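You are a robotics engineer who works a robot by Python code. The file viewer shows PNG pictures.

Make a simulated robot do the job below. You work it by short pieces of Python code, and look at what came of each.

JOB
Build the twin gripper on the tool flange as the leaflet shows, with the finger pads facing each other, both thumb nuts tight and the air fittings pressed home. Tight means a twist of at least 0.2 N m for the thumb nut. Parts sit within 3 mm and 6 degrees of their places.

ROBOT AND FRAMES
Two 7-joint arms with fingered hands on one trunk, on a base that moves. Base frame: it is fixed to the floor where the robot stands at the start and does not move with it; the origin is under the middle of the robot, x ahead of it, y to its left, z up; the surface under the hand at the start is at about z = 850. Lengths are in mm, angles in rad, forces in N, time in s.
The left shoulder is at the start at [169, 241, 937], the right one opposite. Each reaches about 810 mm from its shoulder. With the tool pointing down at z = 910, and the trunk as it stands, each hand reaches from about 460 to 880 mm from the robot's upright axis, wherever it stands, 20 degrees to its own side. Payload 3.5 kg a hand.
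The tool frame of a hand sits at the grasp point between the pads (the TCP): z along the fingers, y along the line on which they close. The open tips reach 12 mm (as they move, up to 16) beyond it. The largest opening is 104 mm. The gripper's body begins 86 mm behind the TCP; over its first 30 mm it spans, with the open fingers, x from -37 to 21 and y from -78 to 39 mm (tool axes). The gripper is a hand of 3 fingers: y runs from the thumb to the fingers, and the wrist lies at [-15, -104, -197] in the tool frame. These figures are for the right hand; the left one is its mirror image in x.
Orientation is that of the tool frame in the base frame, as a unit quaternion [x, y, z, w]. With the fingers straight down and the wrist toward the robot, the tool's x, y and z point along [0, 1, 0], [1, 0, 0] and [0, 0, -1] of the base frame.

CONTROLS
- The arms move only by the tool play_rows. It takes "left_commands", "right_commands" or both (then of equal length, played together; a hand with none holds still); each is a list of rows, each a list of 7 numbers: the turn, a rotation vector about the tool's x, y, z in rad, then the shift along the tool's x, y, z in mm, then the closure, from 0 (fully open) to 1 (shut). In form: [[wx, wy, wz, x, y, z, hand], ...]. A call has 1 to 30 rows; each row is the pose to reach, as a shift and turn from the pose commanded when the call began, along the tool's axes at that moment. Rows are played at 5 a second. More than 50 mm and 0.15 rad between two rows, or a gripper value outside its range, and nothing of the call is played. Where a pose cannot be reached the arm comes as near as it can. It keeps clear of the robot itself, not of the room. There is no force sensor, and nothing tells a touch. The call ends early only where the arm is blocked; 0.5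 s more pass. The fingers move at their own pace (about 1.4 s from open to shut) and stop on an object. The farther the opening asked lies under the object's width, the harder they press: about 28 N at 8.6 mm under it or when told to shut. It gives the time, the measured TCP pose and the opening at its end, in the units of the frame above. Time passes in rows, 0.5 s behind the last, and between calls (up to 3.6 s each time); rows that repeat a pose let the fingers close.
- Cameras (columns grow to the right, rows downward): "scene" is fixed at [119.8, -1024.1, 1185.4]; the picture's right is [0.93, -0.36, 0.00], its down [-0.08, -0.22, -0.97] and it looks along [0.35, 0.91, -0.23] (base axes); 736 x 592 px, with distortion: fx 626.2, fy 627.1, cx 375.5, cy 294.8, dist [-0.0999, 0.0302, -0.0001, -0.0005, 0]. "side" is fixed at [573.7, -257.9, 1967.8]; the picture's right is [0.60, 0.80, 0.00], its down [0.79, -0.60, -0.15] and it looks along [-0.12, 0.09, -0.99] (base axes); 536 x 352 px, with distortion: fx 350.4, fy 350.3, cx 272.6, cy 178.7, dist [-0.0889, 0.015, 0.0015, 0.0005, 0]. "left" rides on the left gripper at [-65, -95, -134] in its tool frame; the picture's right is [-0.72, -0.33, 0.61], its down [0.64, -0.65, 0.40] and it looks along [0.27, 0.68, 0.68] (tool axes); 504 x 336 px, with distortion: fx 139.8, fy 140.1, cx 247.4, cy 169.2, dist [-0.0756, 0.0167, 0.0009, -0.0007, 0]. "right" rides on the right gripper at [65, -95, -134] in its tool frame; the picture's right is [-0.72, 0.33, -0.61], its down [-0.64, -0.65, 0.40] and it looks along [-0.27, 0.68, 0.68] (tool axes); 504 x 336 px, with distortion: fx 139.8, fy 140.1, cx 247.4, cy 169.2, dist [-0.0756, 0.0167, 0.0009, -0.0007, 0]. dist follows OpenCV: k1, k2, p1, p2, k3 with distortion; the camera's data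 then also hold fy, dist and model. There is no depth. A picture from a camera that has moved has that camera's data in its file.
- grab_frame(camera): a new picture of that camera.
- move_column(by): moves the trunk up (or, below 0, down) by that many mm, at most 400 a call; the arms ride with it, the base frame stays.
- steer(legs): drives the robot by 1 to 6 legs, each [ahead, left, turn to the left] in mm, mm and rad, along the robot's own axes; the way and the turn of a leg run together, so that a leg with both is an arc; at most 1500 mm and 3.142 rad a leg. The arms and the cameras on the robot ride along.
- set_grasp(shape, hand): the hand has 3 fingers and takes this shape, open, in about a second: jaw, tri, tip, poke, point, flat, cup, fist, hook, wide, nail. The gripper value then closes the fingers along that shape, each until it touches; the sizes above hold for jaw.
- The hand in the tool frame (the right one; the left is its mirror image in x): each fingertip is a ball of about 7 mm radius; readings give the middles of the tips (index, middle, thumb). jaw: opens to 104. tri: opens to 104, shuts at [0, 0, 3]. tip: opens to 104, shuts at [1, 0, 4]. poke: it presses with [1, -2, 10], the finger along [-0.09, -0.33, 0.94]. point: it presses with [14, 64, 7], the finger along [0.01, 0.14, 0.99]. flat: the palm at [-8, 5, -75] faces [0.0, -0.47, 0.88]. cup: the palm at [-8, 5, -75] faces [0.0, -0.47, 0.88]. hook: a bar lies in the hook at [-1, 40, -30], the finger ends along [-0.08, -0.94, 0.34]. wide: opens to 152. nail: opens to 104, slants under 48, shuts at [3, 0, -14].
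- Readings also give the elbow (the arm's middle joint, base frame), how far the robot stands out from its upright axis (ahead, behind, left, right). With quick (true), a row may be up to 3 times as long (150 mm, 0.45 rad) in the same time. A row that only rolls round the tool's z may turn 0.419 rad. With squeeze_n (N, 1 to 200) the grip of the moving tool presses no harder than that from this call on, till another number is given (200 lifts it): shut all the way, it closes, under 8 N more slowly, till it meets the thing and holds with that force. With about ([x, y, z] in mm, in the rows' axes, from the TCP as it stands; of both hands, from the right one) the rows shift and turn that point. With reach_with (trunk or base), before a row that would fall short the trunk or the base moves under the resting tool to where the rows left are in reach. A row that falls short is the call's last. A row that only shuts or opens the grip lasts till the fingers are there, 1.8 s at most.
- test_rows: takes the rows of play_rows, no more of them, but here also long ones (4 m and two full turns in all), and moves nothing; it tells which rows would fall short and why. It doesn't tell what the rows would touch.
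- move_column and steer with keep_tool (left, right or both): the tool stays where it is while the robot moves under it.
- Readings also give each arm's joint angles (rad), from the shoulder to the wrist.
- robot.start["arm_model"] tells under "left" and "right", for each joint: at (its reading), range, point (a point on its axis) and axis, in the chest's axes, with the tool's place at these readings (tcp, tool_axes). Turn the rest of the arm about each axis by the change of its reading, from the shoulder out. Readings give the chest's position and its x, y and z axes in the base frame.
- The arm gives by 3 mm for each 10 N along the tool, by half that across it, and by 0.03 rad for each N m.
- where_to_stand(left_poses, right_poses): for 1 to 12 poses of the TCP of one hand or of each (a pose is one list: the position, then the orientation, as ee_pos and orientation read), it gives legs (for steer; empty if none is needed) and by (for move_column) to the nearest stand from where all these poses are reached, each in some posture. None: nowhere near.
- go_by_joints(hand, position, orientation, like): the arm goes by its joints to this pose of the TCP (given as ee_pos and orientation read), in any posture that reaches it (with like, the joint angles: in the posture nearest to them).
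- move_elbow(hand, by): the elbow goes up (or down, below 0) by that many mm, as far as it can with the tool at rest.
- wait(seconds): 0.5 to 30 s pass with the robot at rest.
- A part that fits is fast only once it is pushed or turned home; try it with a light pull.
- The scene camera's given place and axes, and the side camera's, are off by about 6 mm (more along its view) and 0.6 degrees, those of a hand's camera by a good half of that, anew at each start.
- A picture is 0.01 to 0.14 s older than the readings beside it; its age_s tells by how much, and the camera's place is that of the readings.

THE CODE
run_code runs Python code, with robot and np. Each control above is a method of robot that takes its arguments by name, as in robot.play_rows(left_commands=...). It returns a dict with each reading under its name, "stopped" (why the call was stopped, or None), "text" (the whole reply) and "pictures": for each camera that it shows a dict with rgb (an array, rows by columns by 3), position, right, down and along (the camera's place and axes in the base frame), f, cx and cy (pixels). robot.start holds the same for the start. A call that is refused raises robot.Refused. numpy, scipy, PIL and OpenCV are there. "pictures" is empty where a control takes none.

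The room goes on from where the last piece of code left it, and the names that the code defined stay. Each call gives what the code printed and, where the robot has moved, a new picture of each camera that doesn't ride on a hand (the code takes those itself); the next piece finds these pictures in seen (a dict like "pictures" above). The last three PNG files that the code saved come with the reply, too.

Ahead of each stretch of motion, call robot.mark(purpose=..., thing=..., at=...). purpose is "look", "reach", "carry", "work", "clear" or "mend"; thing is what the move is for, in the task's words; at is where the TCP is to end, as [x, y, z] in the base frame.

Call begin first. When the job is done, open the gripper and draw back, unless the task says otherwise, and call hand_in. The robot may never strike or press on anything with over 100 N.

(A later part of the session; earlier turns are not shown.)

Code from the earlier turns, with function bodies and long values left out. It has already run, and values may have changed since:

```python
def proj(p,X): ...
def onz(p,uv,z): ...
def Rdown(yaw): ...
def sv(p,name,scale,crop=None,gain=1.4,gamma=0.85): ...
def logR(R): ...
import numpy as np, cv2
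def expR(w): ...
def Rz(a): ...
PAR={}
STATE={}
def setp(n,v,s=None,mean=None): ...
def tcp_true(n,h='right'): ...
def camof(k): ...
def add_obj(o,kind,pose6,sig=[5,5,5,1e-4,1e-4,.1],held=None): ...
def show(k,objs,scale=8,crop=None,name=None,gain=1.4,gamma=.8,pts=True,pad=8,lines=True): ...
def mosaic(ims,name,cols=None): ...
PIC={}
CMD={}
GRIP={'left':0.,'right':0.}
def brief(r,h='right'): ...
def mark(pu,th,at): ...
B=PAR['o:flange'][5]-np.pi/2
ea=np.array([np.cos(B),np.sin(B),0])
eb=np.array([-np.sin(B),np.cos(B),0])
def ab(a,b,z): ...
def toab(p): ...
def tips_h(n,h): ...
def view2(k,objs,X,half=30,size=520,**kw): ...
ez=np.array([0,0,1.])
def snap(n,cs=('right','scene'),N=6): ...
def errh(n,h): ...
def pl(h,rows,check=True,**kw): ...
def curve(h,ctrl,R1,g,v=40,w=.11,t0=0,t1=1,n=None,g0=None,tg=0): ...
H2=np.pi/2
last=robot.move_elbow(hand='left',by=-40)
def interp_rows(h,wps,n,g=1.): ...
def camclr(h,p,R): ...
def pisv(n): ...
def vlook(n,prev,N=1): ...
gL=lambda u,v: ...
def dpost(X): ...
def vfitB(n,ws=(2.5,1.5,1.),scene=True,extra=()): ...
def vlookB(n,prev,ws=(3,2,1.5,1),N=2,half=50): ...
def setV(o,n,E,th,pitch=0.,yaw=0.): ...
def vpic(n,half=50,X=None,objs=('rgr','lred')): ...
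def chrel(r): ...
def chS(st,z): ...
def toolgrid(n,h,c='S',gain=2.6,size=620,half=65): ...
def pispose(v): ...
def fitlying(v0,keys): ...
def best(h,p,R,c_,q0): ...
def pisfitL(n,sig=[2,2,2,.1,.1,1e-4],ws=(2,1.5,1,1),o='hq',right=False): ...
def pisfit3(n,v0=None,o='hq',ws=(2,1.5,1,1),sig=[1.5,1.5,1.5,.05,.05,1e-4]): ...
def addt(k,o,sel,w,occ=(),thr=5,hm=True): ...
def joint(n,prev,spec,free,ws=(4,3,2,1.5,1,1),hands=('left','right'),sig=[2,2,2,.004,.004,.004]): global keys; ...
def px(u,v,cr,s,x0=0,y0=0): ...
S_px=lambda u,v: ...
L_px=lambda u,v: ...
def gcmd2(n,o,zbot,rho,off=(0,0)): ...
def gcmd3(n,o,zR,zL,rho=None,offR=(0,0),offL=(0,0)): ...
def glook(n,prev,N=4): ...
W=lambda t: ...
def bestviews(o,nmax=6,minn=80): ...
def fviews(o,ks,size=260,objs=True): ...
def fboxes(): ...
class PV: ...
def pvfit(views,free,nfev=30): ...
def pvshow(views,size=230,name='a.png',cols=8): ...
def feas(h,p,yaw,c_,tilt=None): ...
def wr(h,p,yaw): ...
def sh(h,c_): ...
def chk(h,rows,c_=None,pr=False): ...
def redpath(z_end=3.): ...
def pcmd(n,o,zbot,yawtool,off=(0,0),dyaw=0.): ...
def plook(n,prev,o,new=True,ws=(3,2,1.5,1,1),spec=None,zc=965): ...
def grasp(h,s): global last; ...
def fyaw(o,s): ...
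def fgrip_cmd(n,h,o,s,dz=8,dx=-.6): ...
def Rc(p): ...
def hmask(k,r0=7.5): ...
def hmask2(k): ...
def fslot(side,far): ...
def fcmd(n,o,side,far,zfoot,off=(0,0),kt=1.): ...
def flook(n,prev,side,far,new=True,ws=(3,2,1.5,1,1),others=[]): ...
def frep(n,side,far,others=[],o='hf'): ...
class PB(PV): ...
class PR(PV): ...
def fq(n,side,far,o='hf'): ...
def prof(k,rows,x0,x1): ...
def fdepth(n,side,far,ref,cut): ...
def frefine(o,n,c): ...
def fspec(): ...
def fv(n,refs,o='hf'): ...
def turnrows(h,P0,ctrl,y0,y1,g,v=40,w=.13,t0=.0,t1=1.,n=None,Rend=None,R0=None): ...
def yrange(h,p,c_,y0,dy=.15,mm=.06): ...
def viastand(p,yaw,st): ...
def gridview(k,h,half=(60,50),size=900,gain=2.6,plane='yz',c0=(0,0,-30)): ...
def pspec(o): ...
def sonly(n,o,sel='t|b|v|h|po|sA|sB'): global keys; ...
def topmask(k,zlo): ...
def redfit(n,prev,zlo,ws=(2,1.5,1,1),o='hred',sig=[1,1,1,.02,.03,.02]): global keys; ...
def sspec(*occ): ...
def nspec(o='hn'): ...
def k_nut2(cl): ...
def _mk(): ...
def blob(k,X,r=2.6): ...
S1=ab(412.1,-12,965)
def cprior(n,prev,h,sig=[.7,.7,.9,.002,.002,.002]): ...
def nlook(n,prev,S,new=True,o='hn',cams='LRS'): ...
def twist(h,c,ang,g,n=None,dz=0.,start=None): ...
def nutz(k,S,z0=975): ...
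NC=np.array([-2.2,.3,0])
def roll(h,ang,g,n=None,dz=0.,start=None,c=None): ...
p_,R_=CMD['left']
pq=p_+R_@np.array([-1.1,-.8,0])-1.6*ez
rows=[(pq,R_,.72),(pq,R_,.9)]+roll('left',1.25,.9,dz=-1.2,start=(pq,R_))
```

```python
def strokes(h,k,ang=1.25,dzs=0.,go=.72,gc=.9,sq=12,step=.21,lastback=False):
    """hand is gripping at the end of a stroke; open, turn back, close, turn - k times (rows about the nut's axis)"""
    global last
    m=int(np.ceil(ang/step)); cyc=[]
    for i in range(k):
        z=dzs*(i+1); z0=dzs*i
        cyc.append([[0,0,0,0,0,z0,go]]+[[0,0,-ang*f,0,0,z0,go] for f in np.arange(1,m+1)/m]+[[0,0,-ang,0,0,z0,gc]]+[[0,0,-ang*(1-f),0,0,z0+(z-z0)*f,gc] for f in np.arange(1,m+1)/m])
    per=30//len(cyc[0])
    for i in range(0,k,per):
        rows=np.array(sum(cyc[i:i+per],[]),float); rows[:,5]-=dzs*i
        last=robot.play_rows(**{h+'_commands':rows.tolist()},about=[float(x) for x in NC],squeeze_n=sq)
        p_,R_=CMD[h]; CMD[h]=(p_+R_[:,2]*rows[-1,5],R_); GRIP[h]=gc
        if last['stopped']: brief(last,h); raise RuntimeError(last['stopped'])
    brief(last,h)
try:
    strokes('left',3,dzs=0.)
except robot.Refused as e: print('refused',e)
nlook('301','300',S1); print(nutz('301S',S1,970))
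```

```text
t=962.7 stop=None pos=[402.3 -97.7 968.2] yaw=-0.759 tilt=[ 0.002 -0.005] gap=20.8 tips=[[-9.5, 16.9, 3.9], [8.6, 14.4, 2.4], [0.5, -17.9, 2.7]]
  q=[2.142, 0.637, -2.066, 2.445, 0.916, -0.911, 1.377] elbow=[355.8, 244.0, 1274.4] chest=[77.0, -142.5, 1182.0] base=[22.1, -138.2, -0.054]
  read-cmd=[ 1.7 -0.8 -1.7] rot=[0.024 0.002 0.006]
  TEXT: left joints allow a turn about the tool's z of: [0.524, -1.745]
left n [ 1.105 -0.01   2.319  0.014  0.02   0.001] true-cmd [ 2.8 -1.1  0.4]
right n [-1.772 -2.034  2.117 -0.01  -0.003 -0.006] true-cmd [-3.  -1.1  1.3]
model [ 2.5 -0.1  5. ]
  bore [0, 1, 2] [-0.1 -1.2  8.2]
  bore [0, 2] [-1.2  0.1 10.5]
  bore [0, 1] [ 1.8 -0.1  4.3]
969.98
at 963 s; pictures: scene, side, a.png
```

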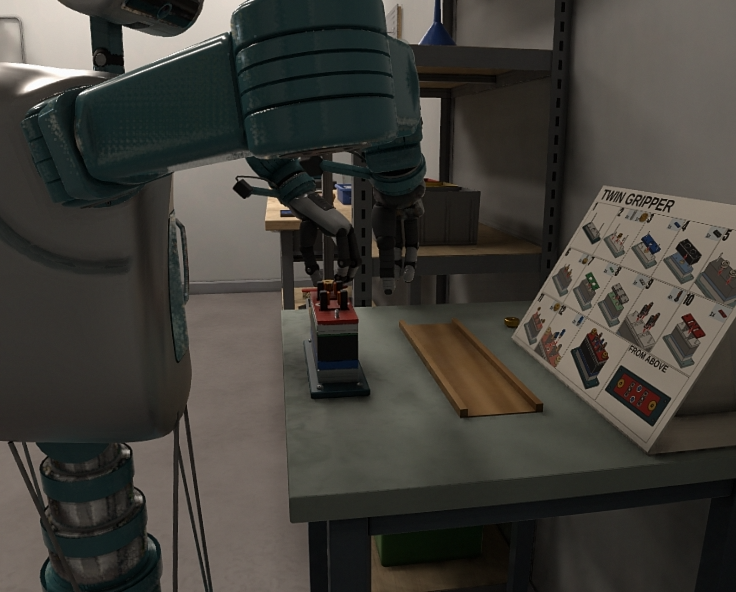

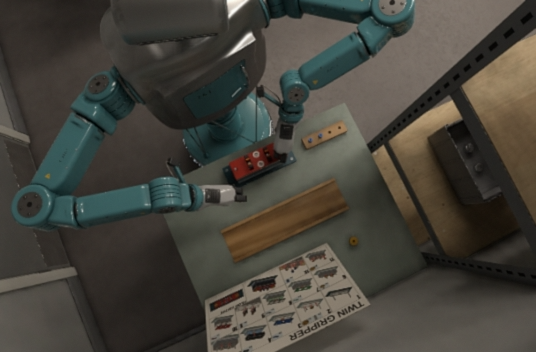

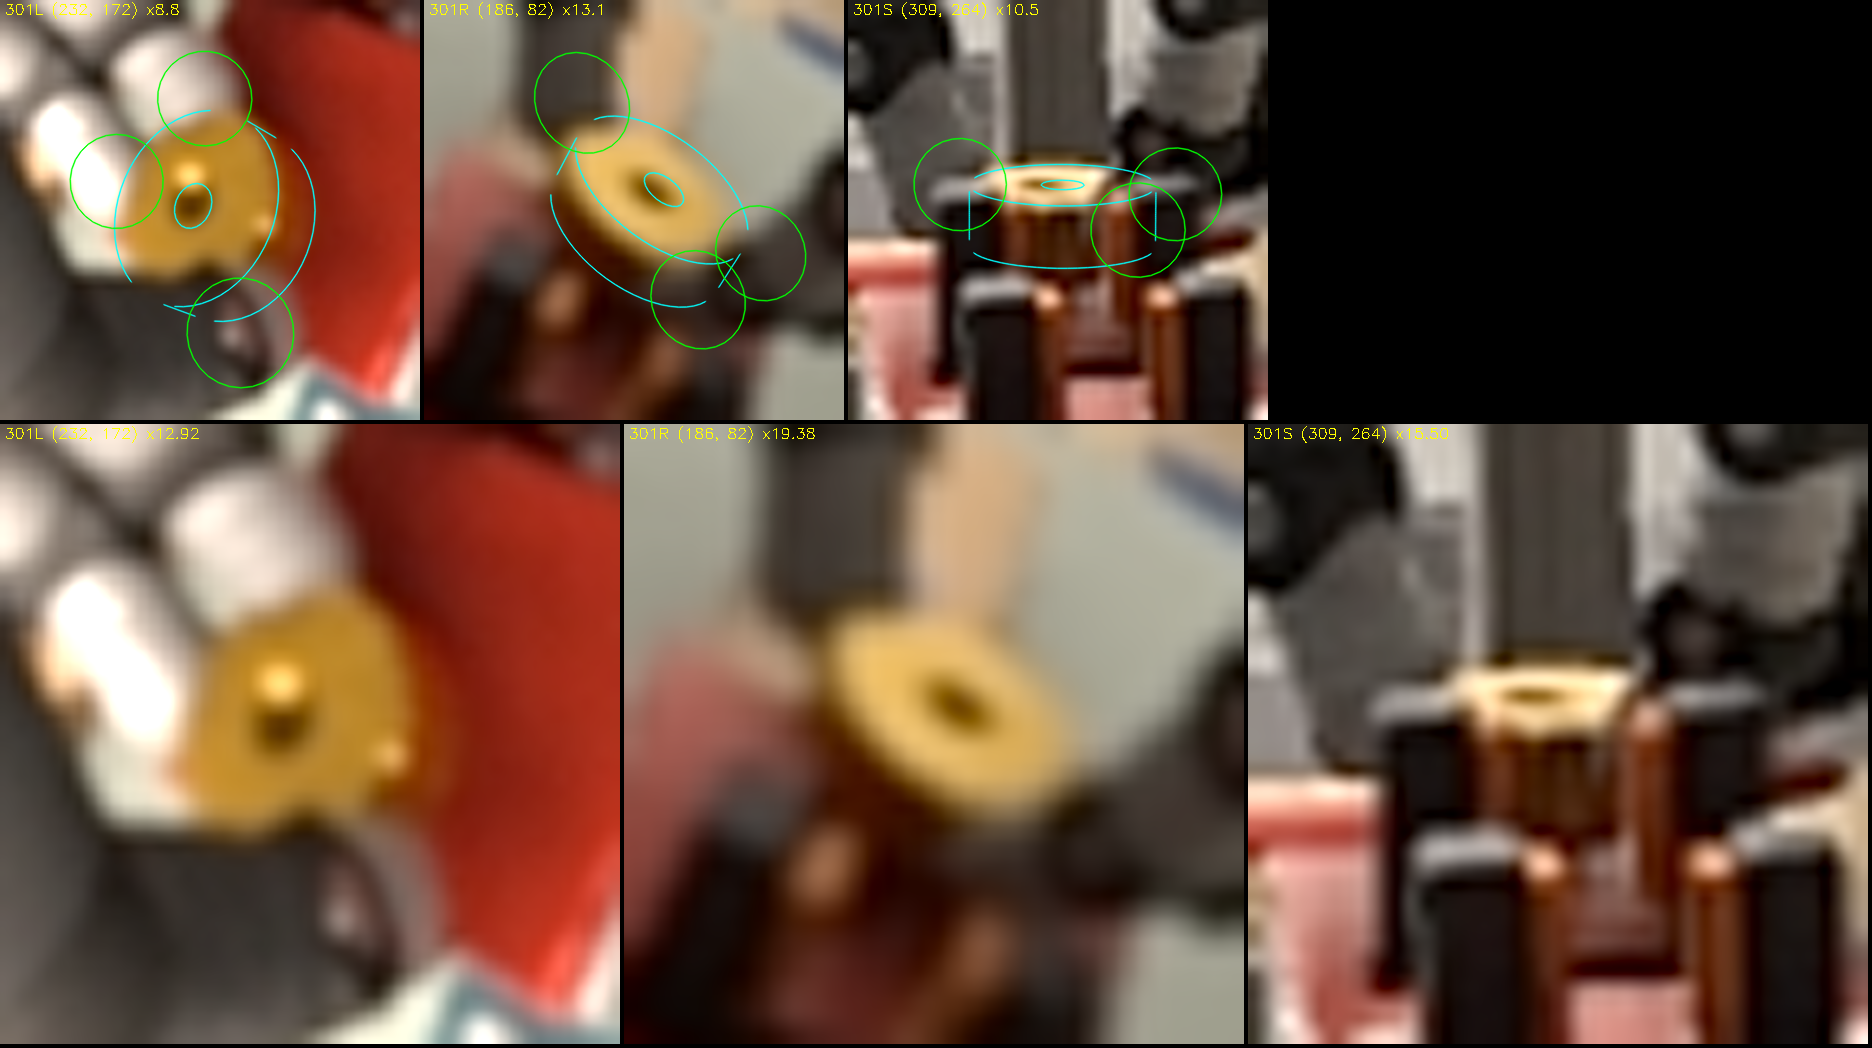

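```python
for k in ('289S','299S','300S','301S'):
    a=PIC[k]['f32'][276:297,326:330]; print(k,a[...,1].mean(1).round().astype(int)); 
for k in ('289S','299S','300S','301S'):
    a=PIC[k]['f32'][286:297,328:331]; print(k,a[...,2].mean(1).round().astype(int),a[...,0].mean(1).round().astype(int))
print([ (z,proj(camof('301S'),np.r_[S1[:2],z])[0].round(2)) for z in (951.3,957,965,970)],proj(camof('301S'),np.r_[(S1-8*eb)[:2],951.3]))
mosaic([sv(PIC[k],None,22,(316,274,340,298),2.2,.7) for k in ('299S','300S','301S')],'a.png')
```

```text
289S [22 22 22 22 21 21 21 21 23 59 86 91 85 75 88 82 63 25 14 13 13]
299S [ 35  31  25  92 106  68 105  35   8   9  10  10  10   5   8  46  55  19  13  12  11]
300S [ 22  21  19  88 116  33 115  47   6   6   8   9   9   6   8  47  61  22  12  12  11]
301S [ 23  22  19  45 123  58  99  77  15   8   9  10  10   8  10  42  57  22  11  12  11]
289S [39 36 33 30 31 52 57 35 33 30 30] [ 46  44  41  42  56  95 112  91  85  79  77]
299S [ 3  4  5  1  0 24 41 16 16 14 10] [30 31 31 25 20 54 77 52 50 47 41]
300S [ 4  3  3  1  0 20 42 16 14 14 10] [22 22 23 23 19 55 84 58 52 49 43]
301S [ 2  2  3  3  0 12 36 11  9 12 10] [24 26 28 28 24 47 79 53 47 47 44]
[(951.3, array([327.56, 292.67])), (957, array([327.5 , 289.17])), (965, array([327.43, 284.24])), (970, array([327.39, 281.14]))] [[327.965 293.866]]
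at 963 s; pictures: a.png
```

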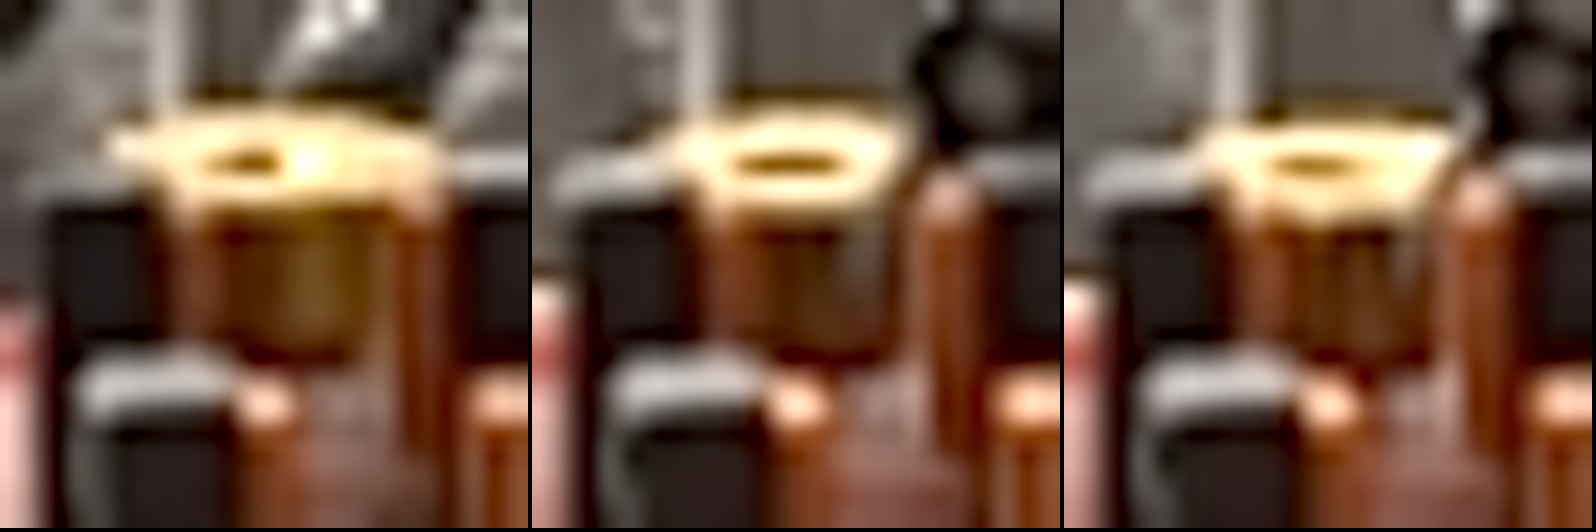

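```python
def RT(h,yaw,lean=0.):   # wanted true orientation; lean turns the fingers' direction toward -y
    return Rdown(B+yaw)@expR([lean,0,0])
TIPL=np.array([-14,64,0.]); Rt=RT('left',-H2,.14); print((Rt@np.array([-.01,.14,.99])).round(3))
Ecor=STATE['262']['cmds']['left'][1]@tcp_true('262','left')[1].T; eL=errh('262','left')
tgt=S1*[1,1,0]+26*ea+[0,0,1000]; pq=tgt-Rt@TIPL-eL; Rq=Ecor@Rt; print(toab(pq))
p_,R_=CMD['left']
r1=[(p_,R_,.72),(p_+8*ez,R_,.72),(p_+24*ez+2*ea,R_,.72)]
old=CMD['left']; CMD['left']=r1[-1][:2]; r2=curve('left',[p_+42*ez+30*ea,pq+25*ea-20*eb,pq],Rq,.72,v=20,w=.13,t0=.1); CMD['left']=old
rows=r1+r2; chk('left',rows)
mark('work','thumb nut',pq)
pl('left',rows)
grasp('left','point')
snap('302',('left','right','scene'),N=6); n='302'
setp('n:302:left',PAR['n:262:left'],[2,2,2,.006,.006,.004]); cprior(n,'301','right',[1.5,1.5,1.5,.004,.004,.004])
add_obj('nl','nut',np.r_[S1[:2],970.1,0,0,0]); PAR['d:nut'][:]=[13,9.5,3.2]
joint(n,None,nspec('nl')+[('L','nl','ot|in'),('R','nl','ot|in')],[],ws=(4,3,2,1.5,1))
print(toab(tips_h(n,'left')[0])-toab(S1),last['left_fingertips'])
mosaic([show(n+'L',['nl','red','flange','holder'],2,crop=(120,40,400,336),pts=False),view2(n+'R',['nl'],S1+25*ez,half=32,size=600,pts=False,gain=1.4),view2(n+'S',['nl'],S1+30*ez,half=40,size=600,pts=False,gain=2.2)],'a.png')
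```

```text
[-0.01   0.002 -1.   ]
[ 450.2   55.1 1009.3]
left 13 steps [16.12  0.13] err 0.0 marg 0.05 shelf 69 q [ 1.58  0.77 -1.27  1.92  1.85 -1.35 -0.61] elbow [ 286.  344. 1156.]
t=966.4 stop=None pos=[ 452.7  -44.1 1008.9] yaw=-1.788 tilt=[0.022 0.128] gap=29.5 tips=[[-8.4, 20.8, 3.7], [8.3, 21.2, 3.9], [-0.7, -22.4, 2.5]]
  q=[2.07, 0.747, -1.894, 1.902, 2.149, -1.021, -0.763] elbow=[346.5, 271.1, 1254.0] chest=[76.4, -143.1, 1183.8] base=[22.2, -138.2, -0.054]
  read-cmd=[ 1.1 -2.1 -0.4] rot=[0.021 0.004 0.001]
  TEXT: left joints allow a turn about the tool's z of: [2.618, -3.665]
968.0 [[-14.0, 65.1, -1.3], [9.7, -7.4, -51.4], [-17.6, 32.6, -27.1]]
left n [ 0.524 -1.016  2.589  0.001  0.     0.001] true-cmd [ 1.5 -2.6  1.9]
right n [-1.602 -2.134  3.479 -0.015 -0.001 -0.006] true-cmd [-2.7 -1.2  2.4]
[26.3  0.1 39.1] [[-14.0, 65.1, -1.3], [9.7, -7.4, -51.4], [-17.6, 32.6, -27.1]]
at 968 s; pictures: scene, side, a.png
```

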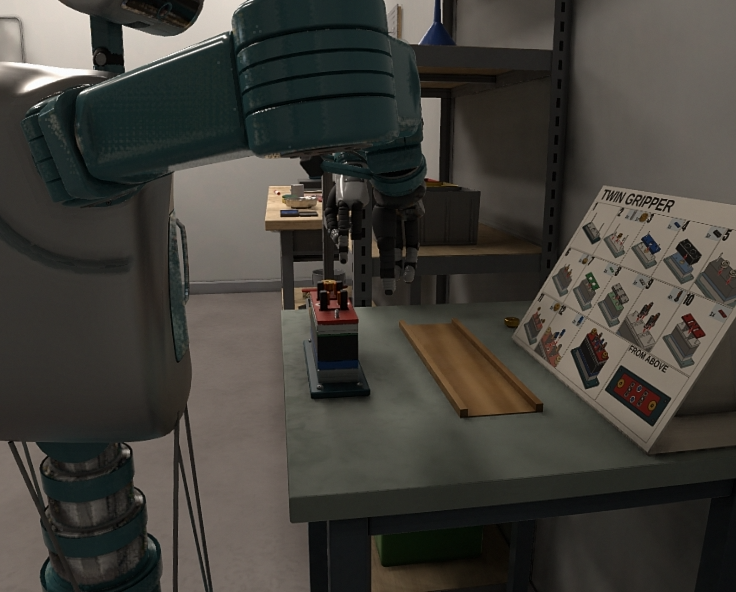

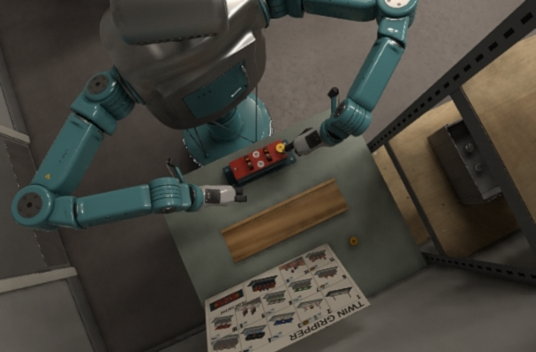

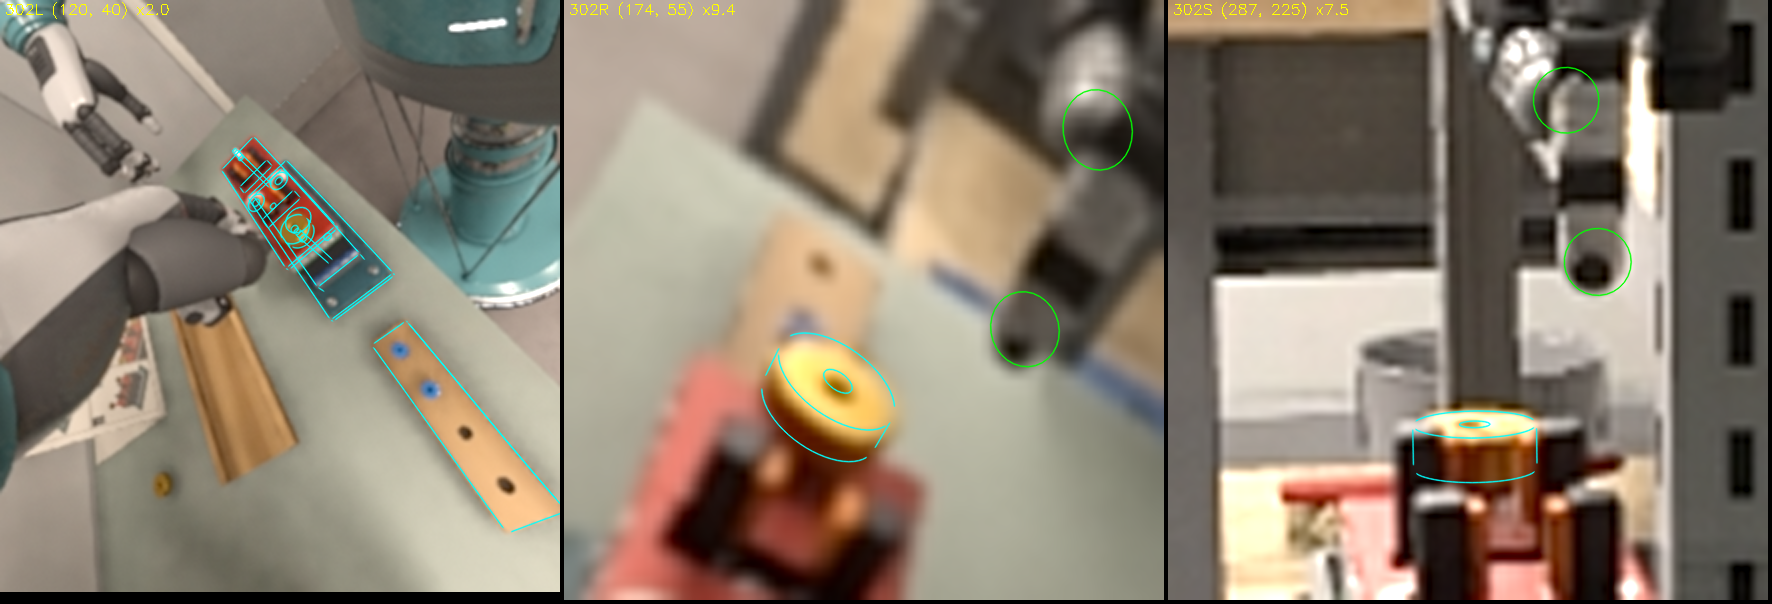

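```python
import inspect
print(toab(tips_h('302','left')[0])-toab(S1), last['left_fingertips'])
print([toab(t).round(1) for t in tips_h('302','left')])
```

```text
[26.3  0.1 39.1] [[-14.0, 65.1, -1.3], [9.7, -7.4, -51.4], [-17.6, 32.6, -27.1]]
[array([ 438.4,  -11.9, 1004.1]), array([ 462.2,   53.6, 1063.1]), array([ 434.9,   17. , 1033.9])]
at 968 s; pictures: none, as the robot has not moved
```

```python
snap('303',('left','right','scene','side'),N=6)
from PIL import Image
for c in 'LRS':
    print(c,PIC['303'+c]['f32'].shape)
def up(k,s=2):
    a=np.clip(PIC[k]['f32'],0,255).astype(np.uint8); return Image.fromarray(a).resize((a.shape[1]*s,a.shape[0]*s),Image.LANCZOS)
up('303S').save('a.png'); up('303R',3).save('b.png'); up('303L',3).save('c.png')
print(nutz('303S',S1,968))
```

```text
L (336, 504, 3)
R (336, 504, 3)
S (592, 736, 3)
969.88
at 968 s; pictures: a.png, b.png, c.png
```

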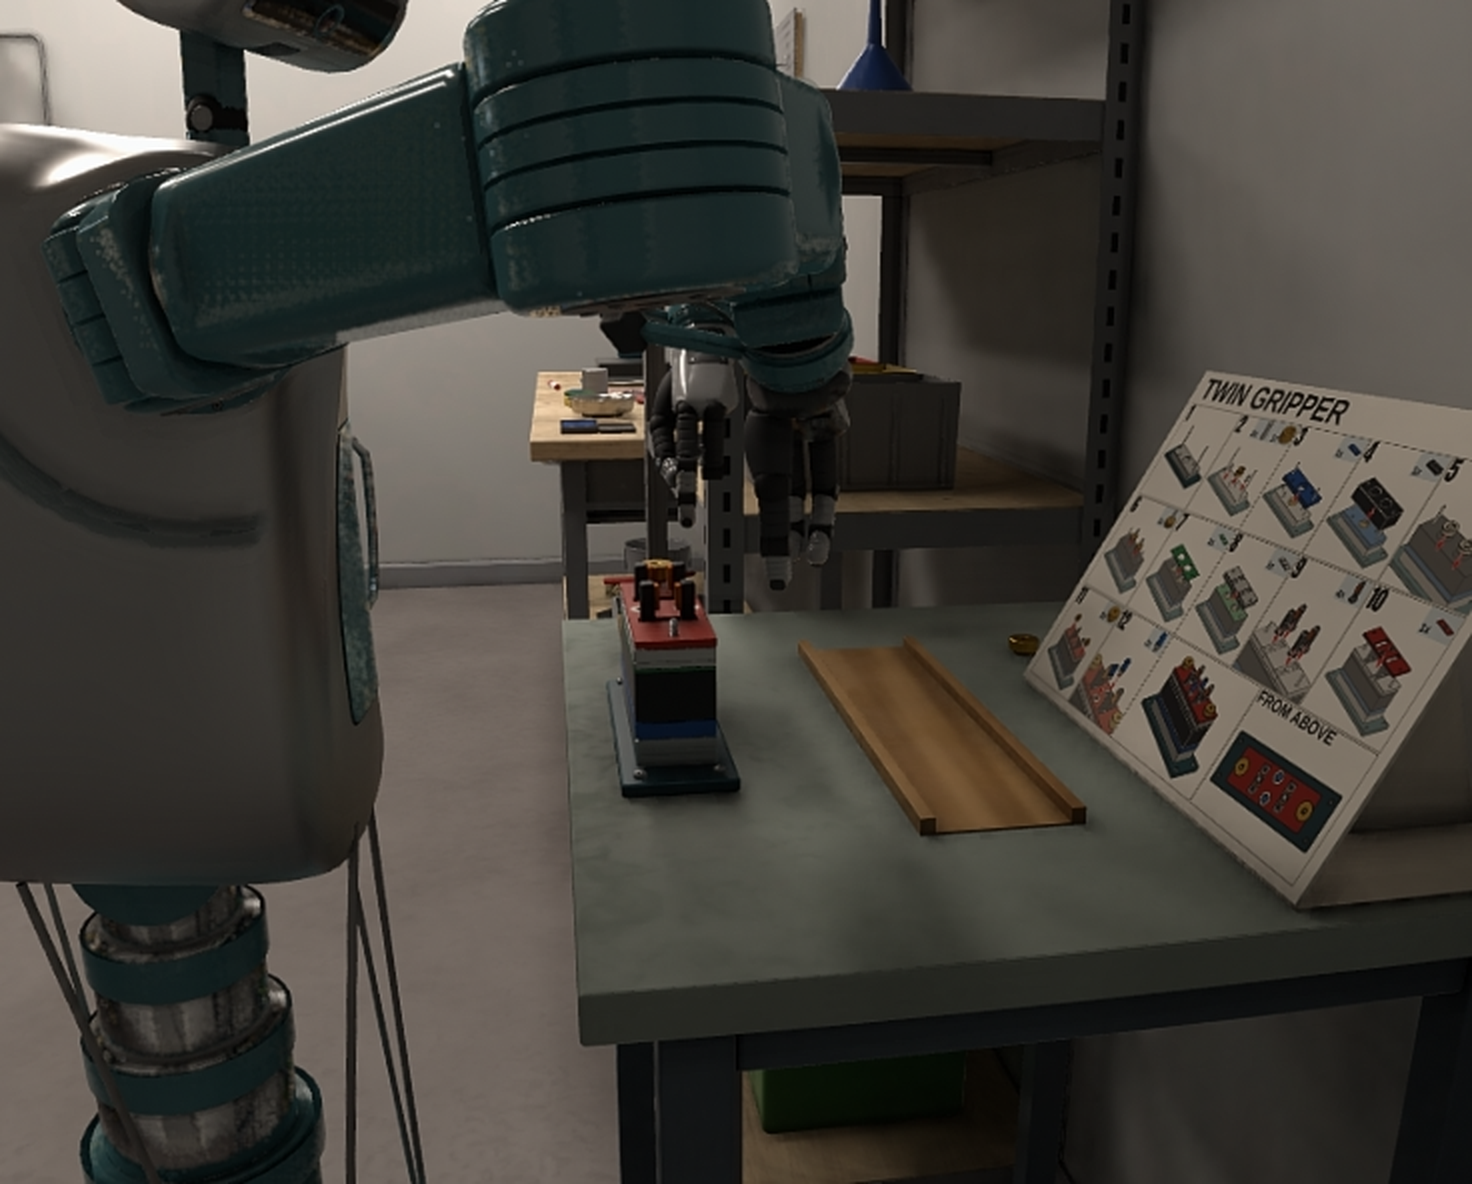

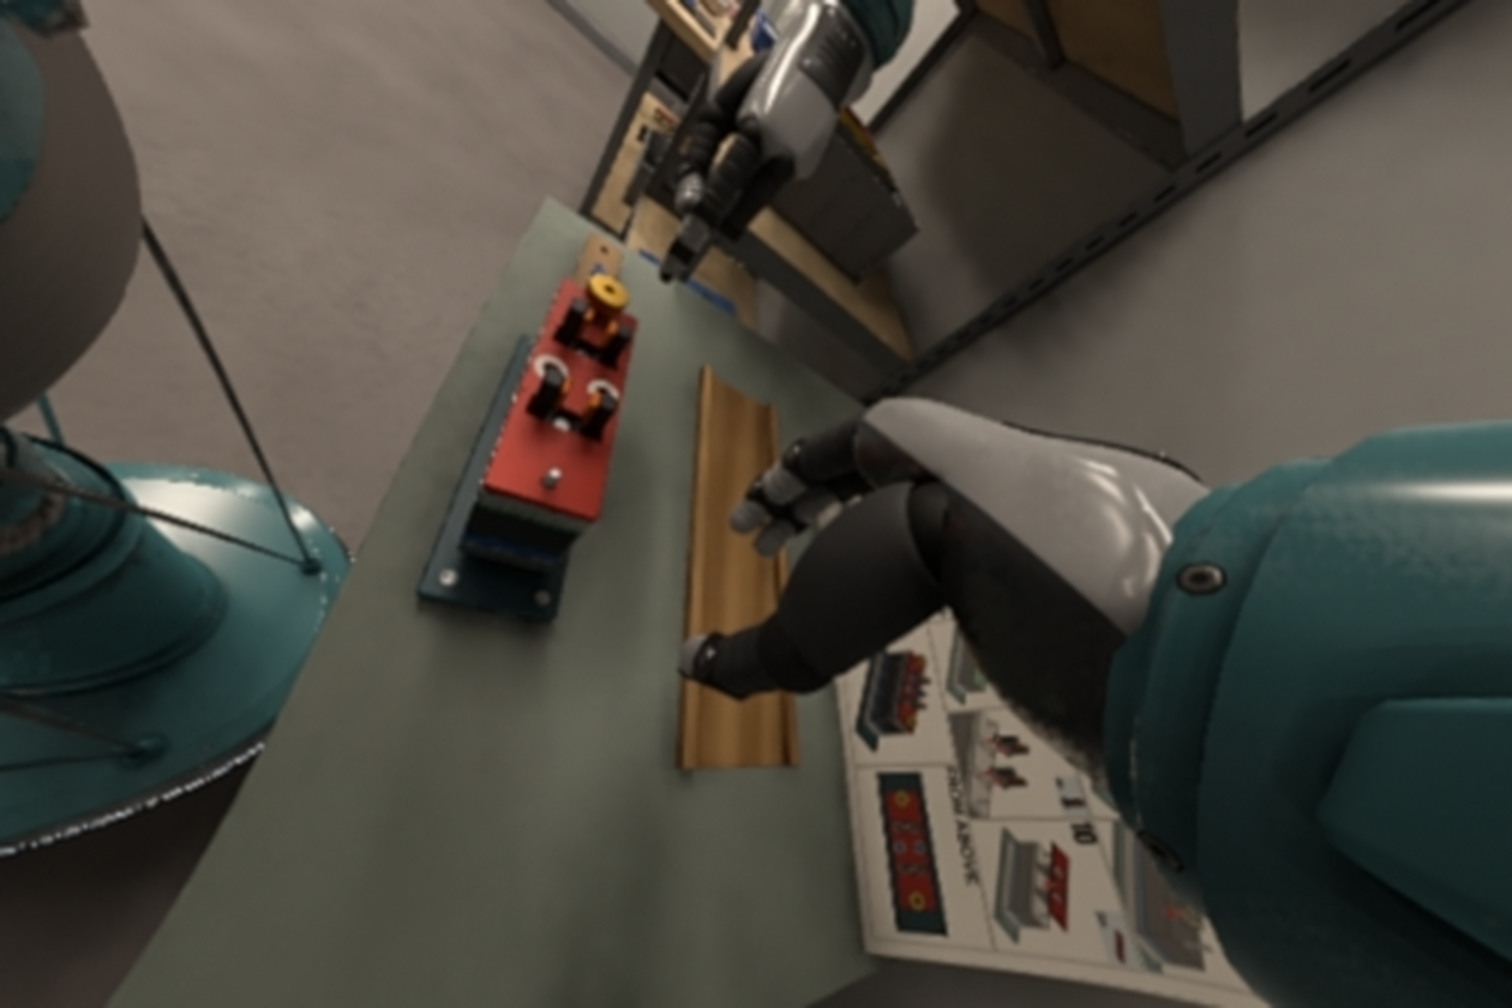

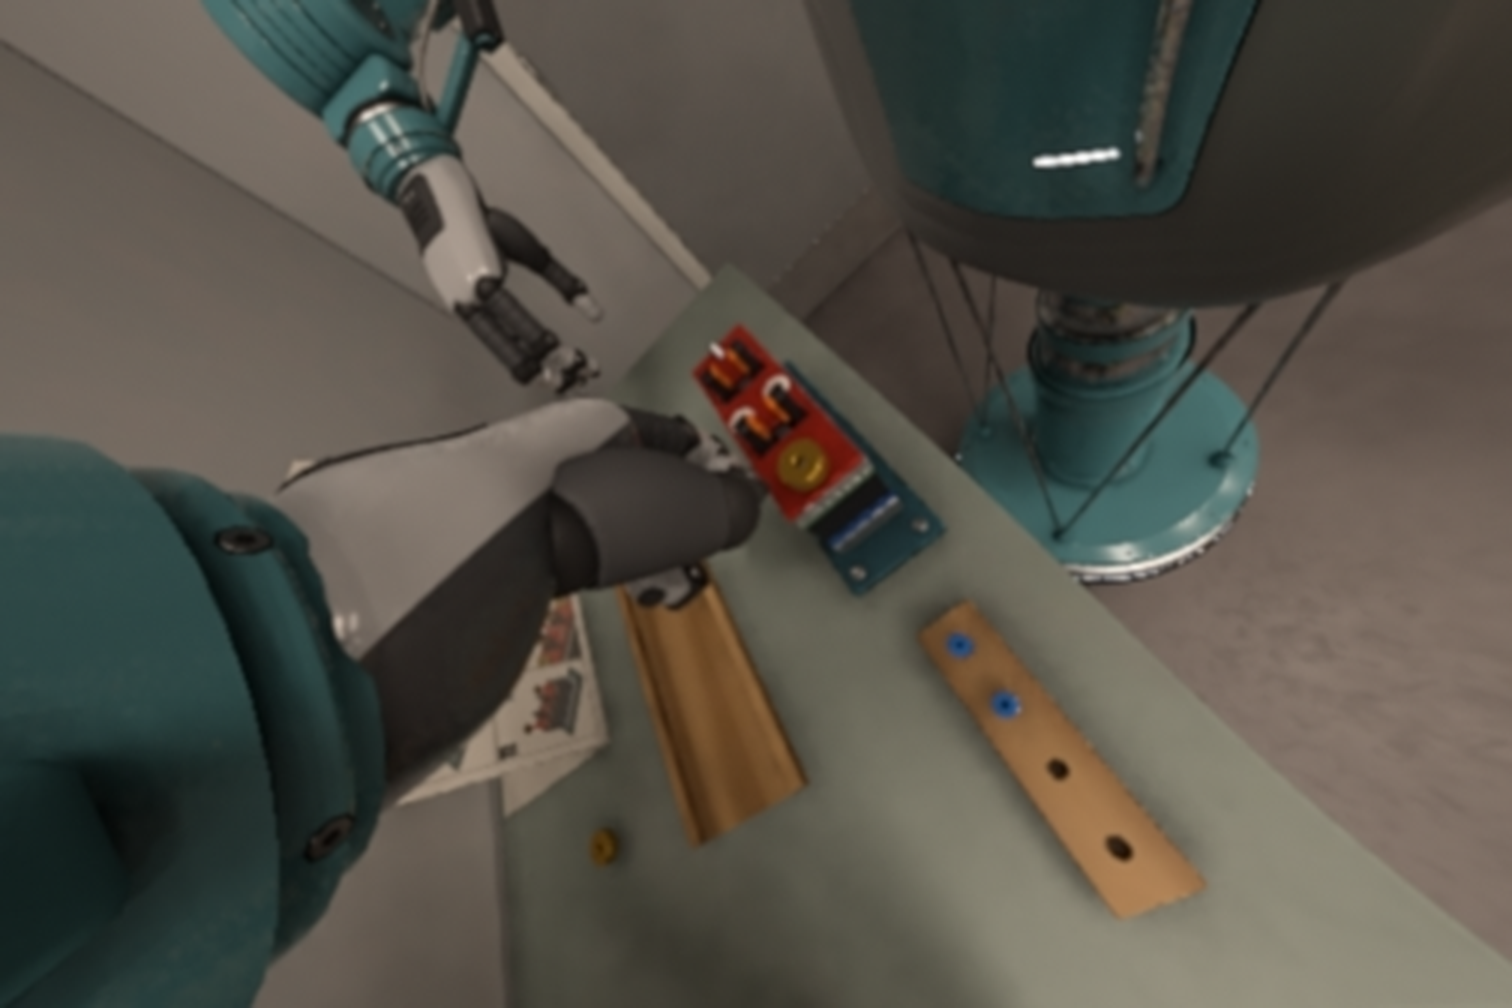

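```python
p0,R0=CMD['left']; T0=tips_h('302','left')[0]; OFF=p0-T0   # command = ball + OFF
print(toab(T0),OFF)
tg=ab(412.1+24.5,-12,962.3)
mark('reach','thumb nut',tg+OFF)
rows=[(T0+(tg-T0)*np.array([1,1,1])*f+OFF,R0,0) for f in (.25,.6,.88,1.)]
pl('left',rows)
snap('304',('left','right','scene'),N=8)
for h in ('left','right'): cprior('304','302',h)
joint('304',None,nspec('nl'),[],ws=(2,1.5,1))
print([toab(t).round(1) for t in tips_h('304','left')])
X=np.r_[S1[:2],965]
mosaic([view2('304'+c,[],X,half=hh,size=620,lines=False,gain=g) for c,hh,g in (('L',30,2.2),('R',22,1.2),('S',30,1.9))],'a.png',3)
```

```text
[ 438.4  -11.9 1004.1] [25.802 62.9    5.249]
t=969.2 stop=None pos=[451.4 -43.1 967.8] yaw=-1.782 tilt=[0.022 0.128] gap=96.2 tips=[[-13.8, 62.0, -0.8], [9.2, -6.9, -57.6], [-18.2, 31.0, -27.6]]
  q=[1.988, 0.747, -1.927, 1.918, 2.065, -0.948, -0.763] elbow=[350.2, 272.0, 1235.0] chest=[76.2, -143.0, 1183.8] base=[22.2, -138.2, -0.054]
  read-cmd=[ 1.5 -1.4  0.3] rot=[0.021 0.004 0.007]
  TEXT: left joints allow a turn about the tool's z of: [2.618, -3.142]
left n [-0.413 -0.029  2.675 -0.     0.002  0.   ] true-cmd [ 1.6 -1.9  2.6]
right n [-1.376 -1.618  3.052 -0.018  0.    -0.006] true-cmd [-2.5 -0.7  2. ]
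[array([436.7,  -8.2, 963. ]), array([ 460. ,   52.9, 1028.1]), array([432.5,  19.1, 993.6])]
at 969 s; pictures: scene, side, a.png
```

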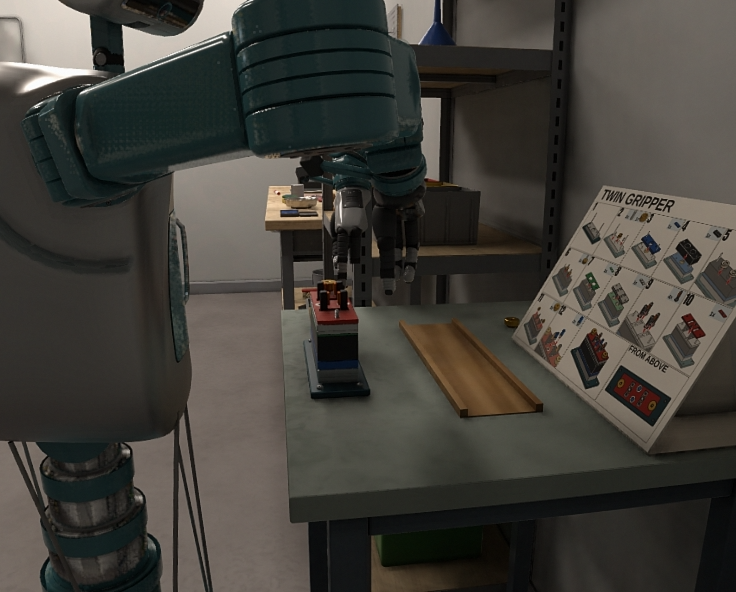

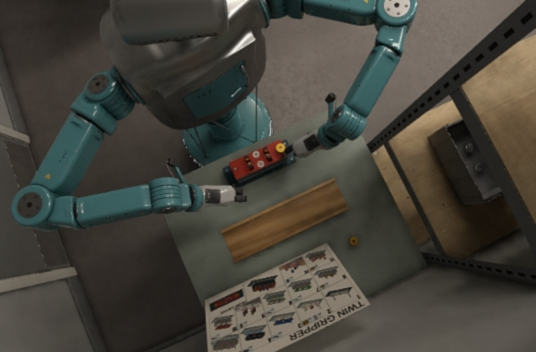

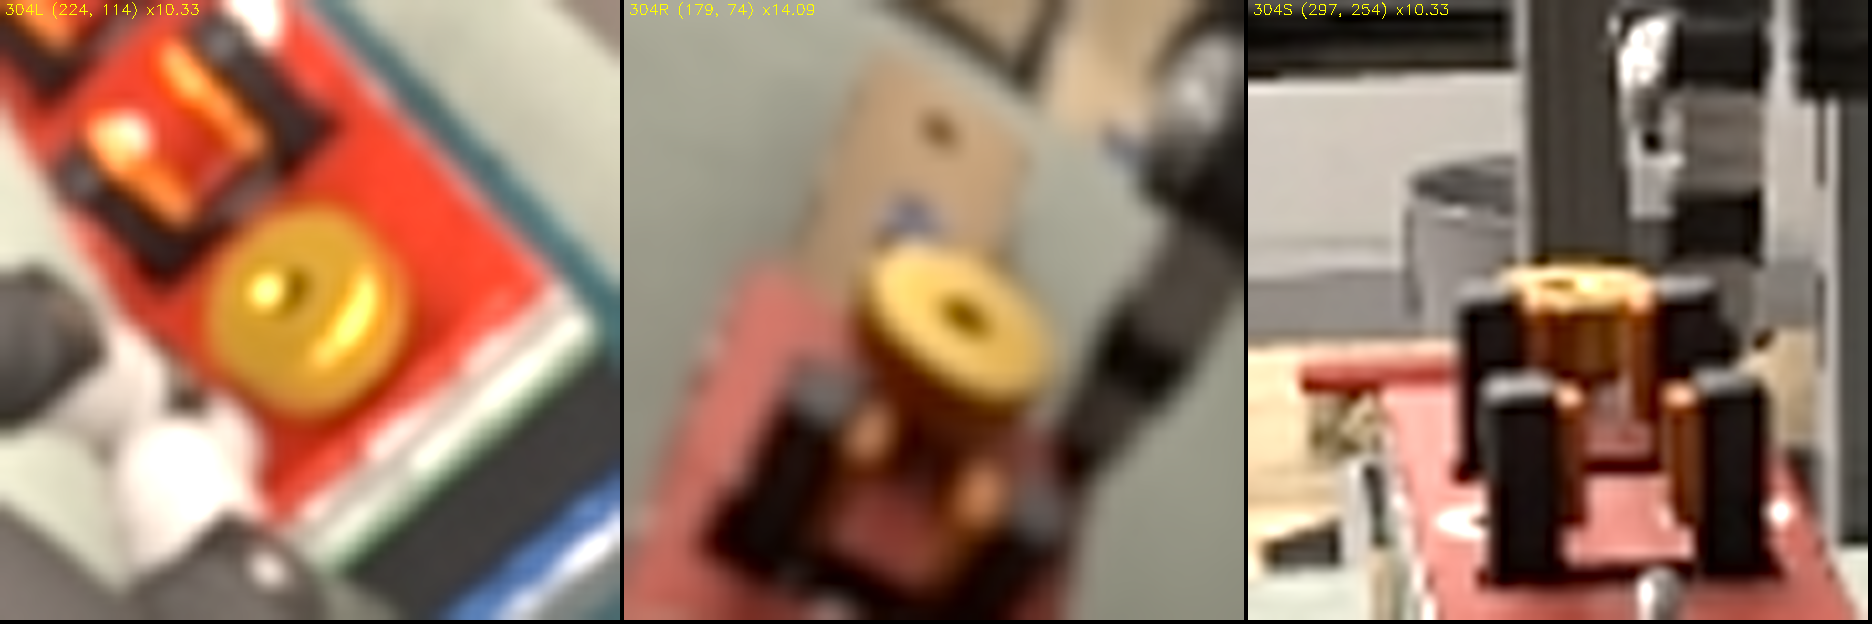

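```python
for n in ('300','301','302','303','304'):
    if n in STATE:
        p,R=STATE[n]['left']; cp,cR=STATE[n]['cmds']['left']; print(n,(p-cp).round(1),logR(R@cR.T).round(4),STATE[n]['r']['left_fingertips'],STATE[n]['r']['time'],STATE[n]['r']['left_joint angles'],PAR.get('n:%s:left'%n))
def ballview(k,balls,X,half,size=620,gain=1.5,r=7):
    u=proj(camof(k),X)[0]; x0,y0=int(u[0])-half,int(u[1])-half; s=size/(2*half)
    a=np.clip(PIC[k]['f32'][max(y0,0):y0+2*half,max(x0,0):x0+2*half]*gain,0,255).astype(np.uint8); a=cv2.resize(a,None,fx=s,fy=s,interpolation=cv2.INTER_CUBIC); x0=max(x0,0);y0=max(y0,0)
    c=camof(k)
    for b_ in balls:
        q=proj(c,b_)[0]; rr=max(np.linalg.norm(proj(c,b_+r*e)[0]-q) for e in np.eye(3))
        cv2.circle(a,(int((q[0]-x0+.5)*s),int((q[1]-y0+.5)*s)),int(rr*s),(0,255,0),1)
    return a
tb=tips_h('304','left')
mosaic([ballview('304'+c,tb,X+10*ea+8*ez,hh,gain=g) for c,hh,g in (('L',36,1.5),('R',26,1.6),('S',30,2.2))],'a.png',3)
```

```text
300 [ 1.3 -1.4 -1.5] [ 0.024 -0.002  0.003] [[-10.8, 16.0, 4.3], [8.6, 14.4, 2.4], [0.0, -17.6, 2.6]] 948.5 [2.129, 0.618, -2.115, 2.431, 0.859, -0.881, 1.414] [ 1.466 -0.042  2.421  0.015  0.019  0.004]
301 [ 1.7 -1.1 -1.9] [0.025 0.    0.005] [[-9.5, 16.9, 3.9], [8.6, 14.4, 2.4], [0.5, -17.9, 2.7]] 962.7 [2.142, 0.637, -2.066, 2.445, 0.916, -0.911, 1.377] [ 1.105 -0.01   2.319  0.014  0.02   0.001]
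302 [ 1.  -1.6 -0.7] [0.021 0.003 0.005] [[-14.0, 65.1, -1.3], [9.7, -7.4, -51.4], [-17.6, 32.6, -27.1]] 968.0 [2.072, 0.747, -1.895, 1.902, 2.147, -1.019, -0.761] [ 0.524 -1.016  2.589  0.001  0.     0.001]
303 [ 1.  -1.6 -0.7] [0.021 0.003 0.005] [[-14.0, 65.1, -1.3], [9.7, -7.4, -51.4], [-17.6, 32.6, -27.1]] 968.0 [2.072, 0.747, -1.895, 1.902, 2.147, -1.019, -0.761] [0. 0. 0. 0. 0. 0.]
304 [ 2.  -1.9 -0.1] [0.021 0.004 0.006] [[-13.8, 62.0, -0.8], [9.2, -6.9, -57.6], [-18.2, 31.0, -27.6]] 969.2 [1.988, 0.747, -1.927, 1.918, 2.065, -0.948, -0.763] [-0.413 -0.029  2.675 -0.     0.002  0.   ]
at 969 s; pictures: a.png
```

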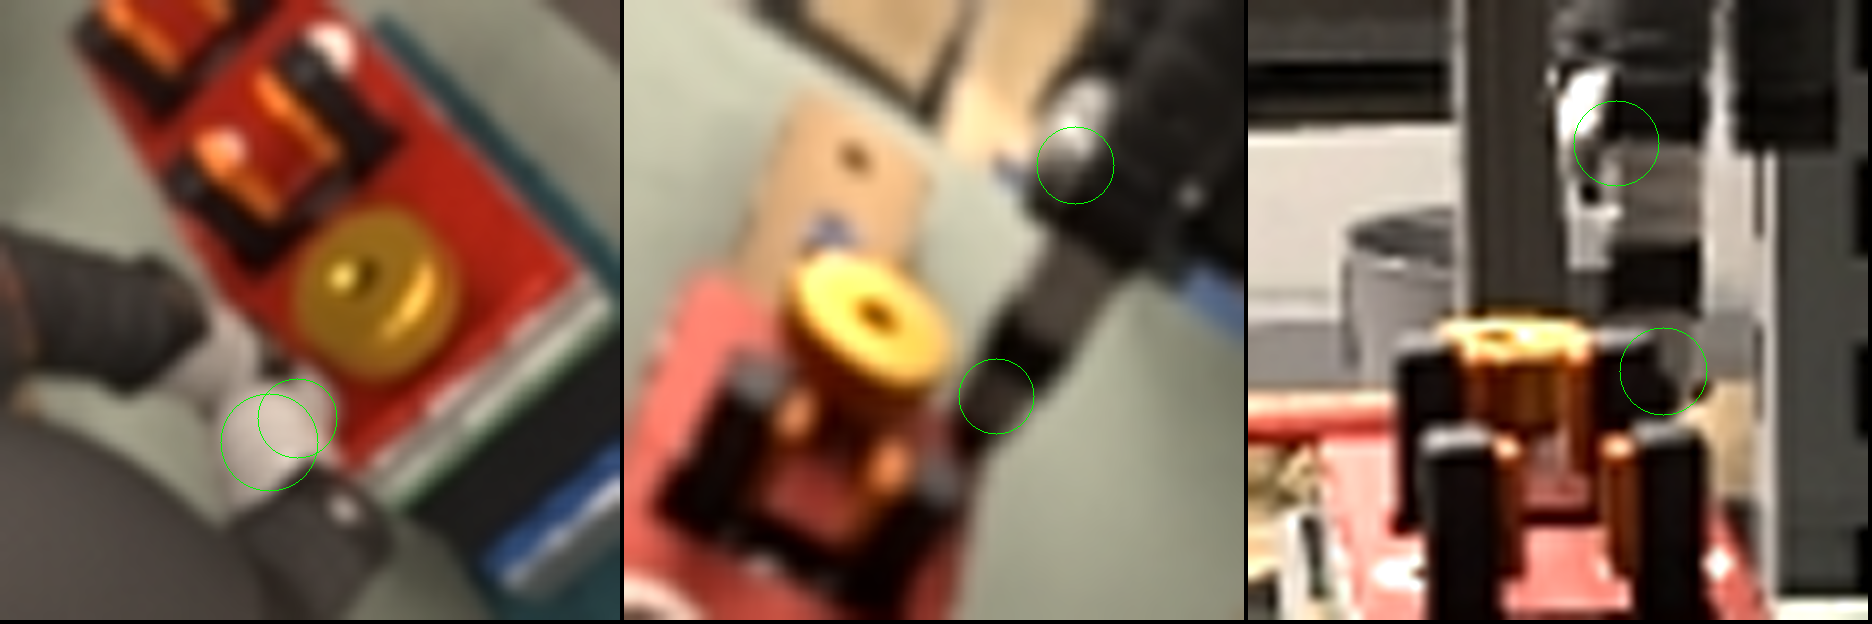

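```python
p0,R0=CMD['left']; T0=tips_h('304','left')[0]-.4*ea; OFF=p0-T0
def circ(S,r0,r1,th0,turns,z0,z1,OFF,R,g=0,per=16,ent=2,ex=None):
    n=int(round(abs(turns)*per)); out=[]
    for i in range(1,n+1):
        th=th0-2*np.pi*turns*i/n; r=r0+(r1-r0)*min(1,i/ent); z=z0+(z1-z0)*i/n
        if ex and i>n-2: r=r1+(ex-r1)*(i-(n-2))/2
        out.append((np.r_[S[:2],z]+r*(np.cos(th)*ea+np.sin(th)*eb)+OFF,R,g))
    return out
d=toab(T0)-toab(S1); th0=np.arctan2(d[1],d[0]); print(d,th0)
rows=circ(S1,np.hypot(d[0],d[1]),18.6,th0,1+th0/2/np.pi,T0[2],962.3,OFF,R0)
chk('left',rows)
mark('work','thumb nut',rows[-1][0])
pl('left',rows)
snap('305',('left','right','scene'),N=10)
print([nutz(k,S1,968) for k in ('302S','303S','304S','305S')])
mosaic([view2(n+c,[],X,half=hh,size=480,lines=False,gain=g) for n in ('304','305') for c,hh,g in (('L',30,2.2),('R',22,1.2),('S',20,1.9))],'a.png',3)
```

```text
[24.2  3.8 -2. ] 0.15575298075129243
left 16 steps [9.64 0.  ] err 0.0 marg 0.40 shelf 74 q [ 1.47  0.78 -1.29  1.95  1.75 -1.29 -0.62] elbow [ 279.  345. 1132.]
t=972.9 stop=None pos=[445.5 -46.6 966.7] yaw=-1.782 tilt=[0.022 0.128] gap=96.2 tips=[[-12.1, 63.1, -0.6], [9.2, -6.9, -57.6], [-18.2, 31.0, -27.6]]
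  q=[2.007, 0.749, -1.943, 1.95, 2.059, -0.929, -0.737] elbow=[352.5, 270.6, 1235.9] chest=[78.9, -142.6, 1180.3] base=[22.2, -138.2, -0.054]
  read-cmd=[ 2.  -2.4 -0.1] rot=[0.021 0.004 0.007]
  TEXT: left joints allow a turn about the tool's z of: [2.793, -3.665]
[969.89, 969.88, 969.86, 969.76]
at 973 s; pictures: scene, side, a.png
```

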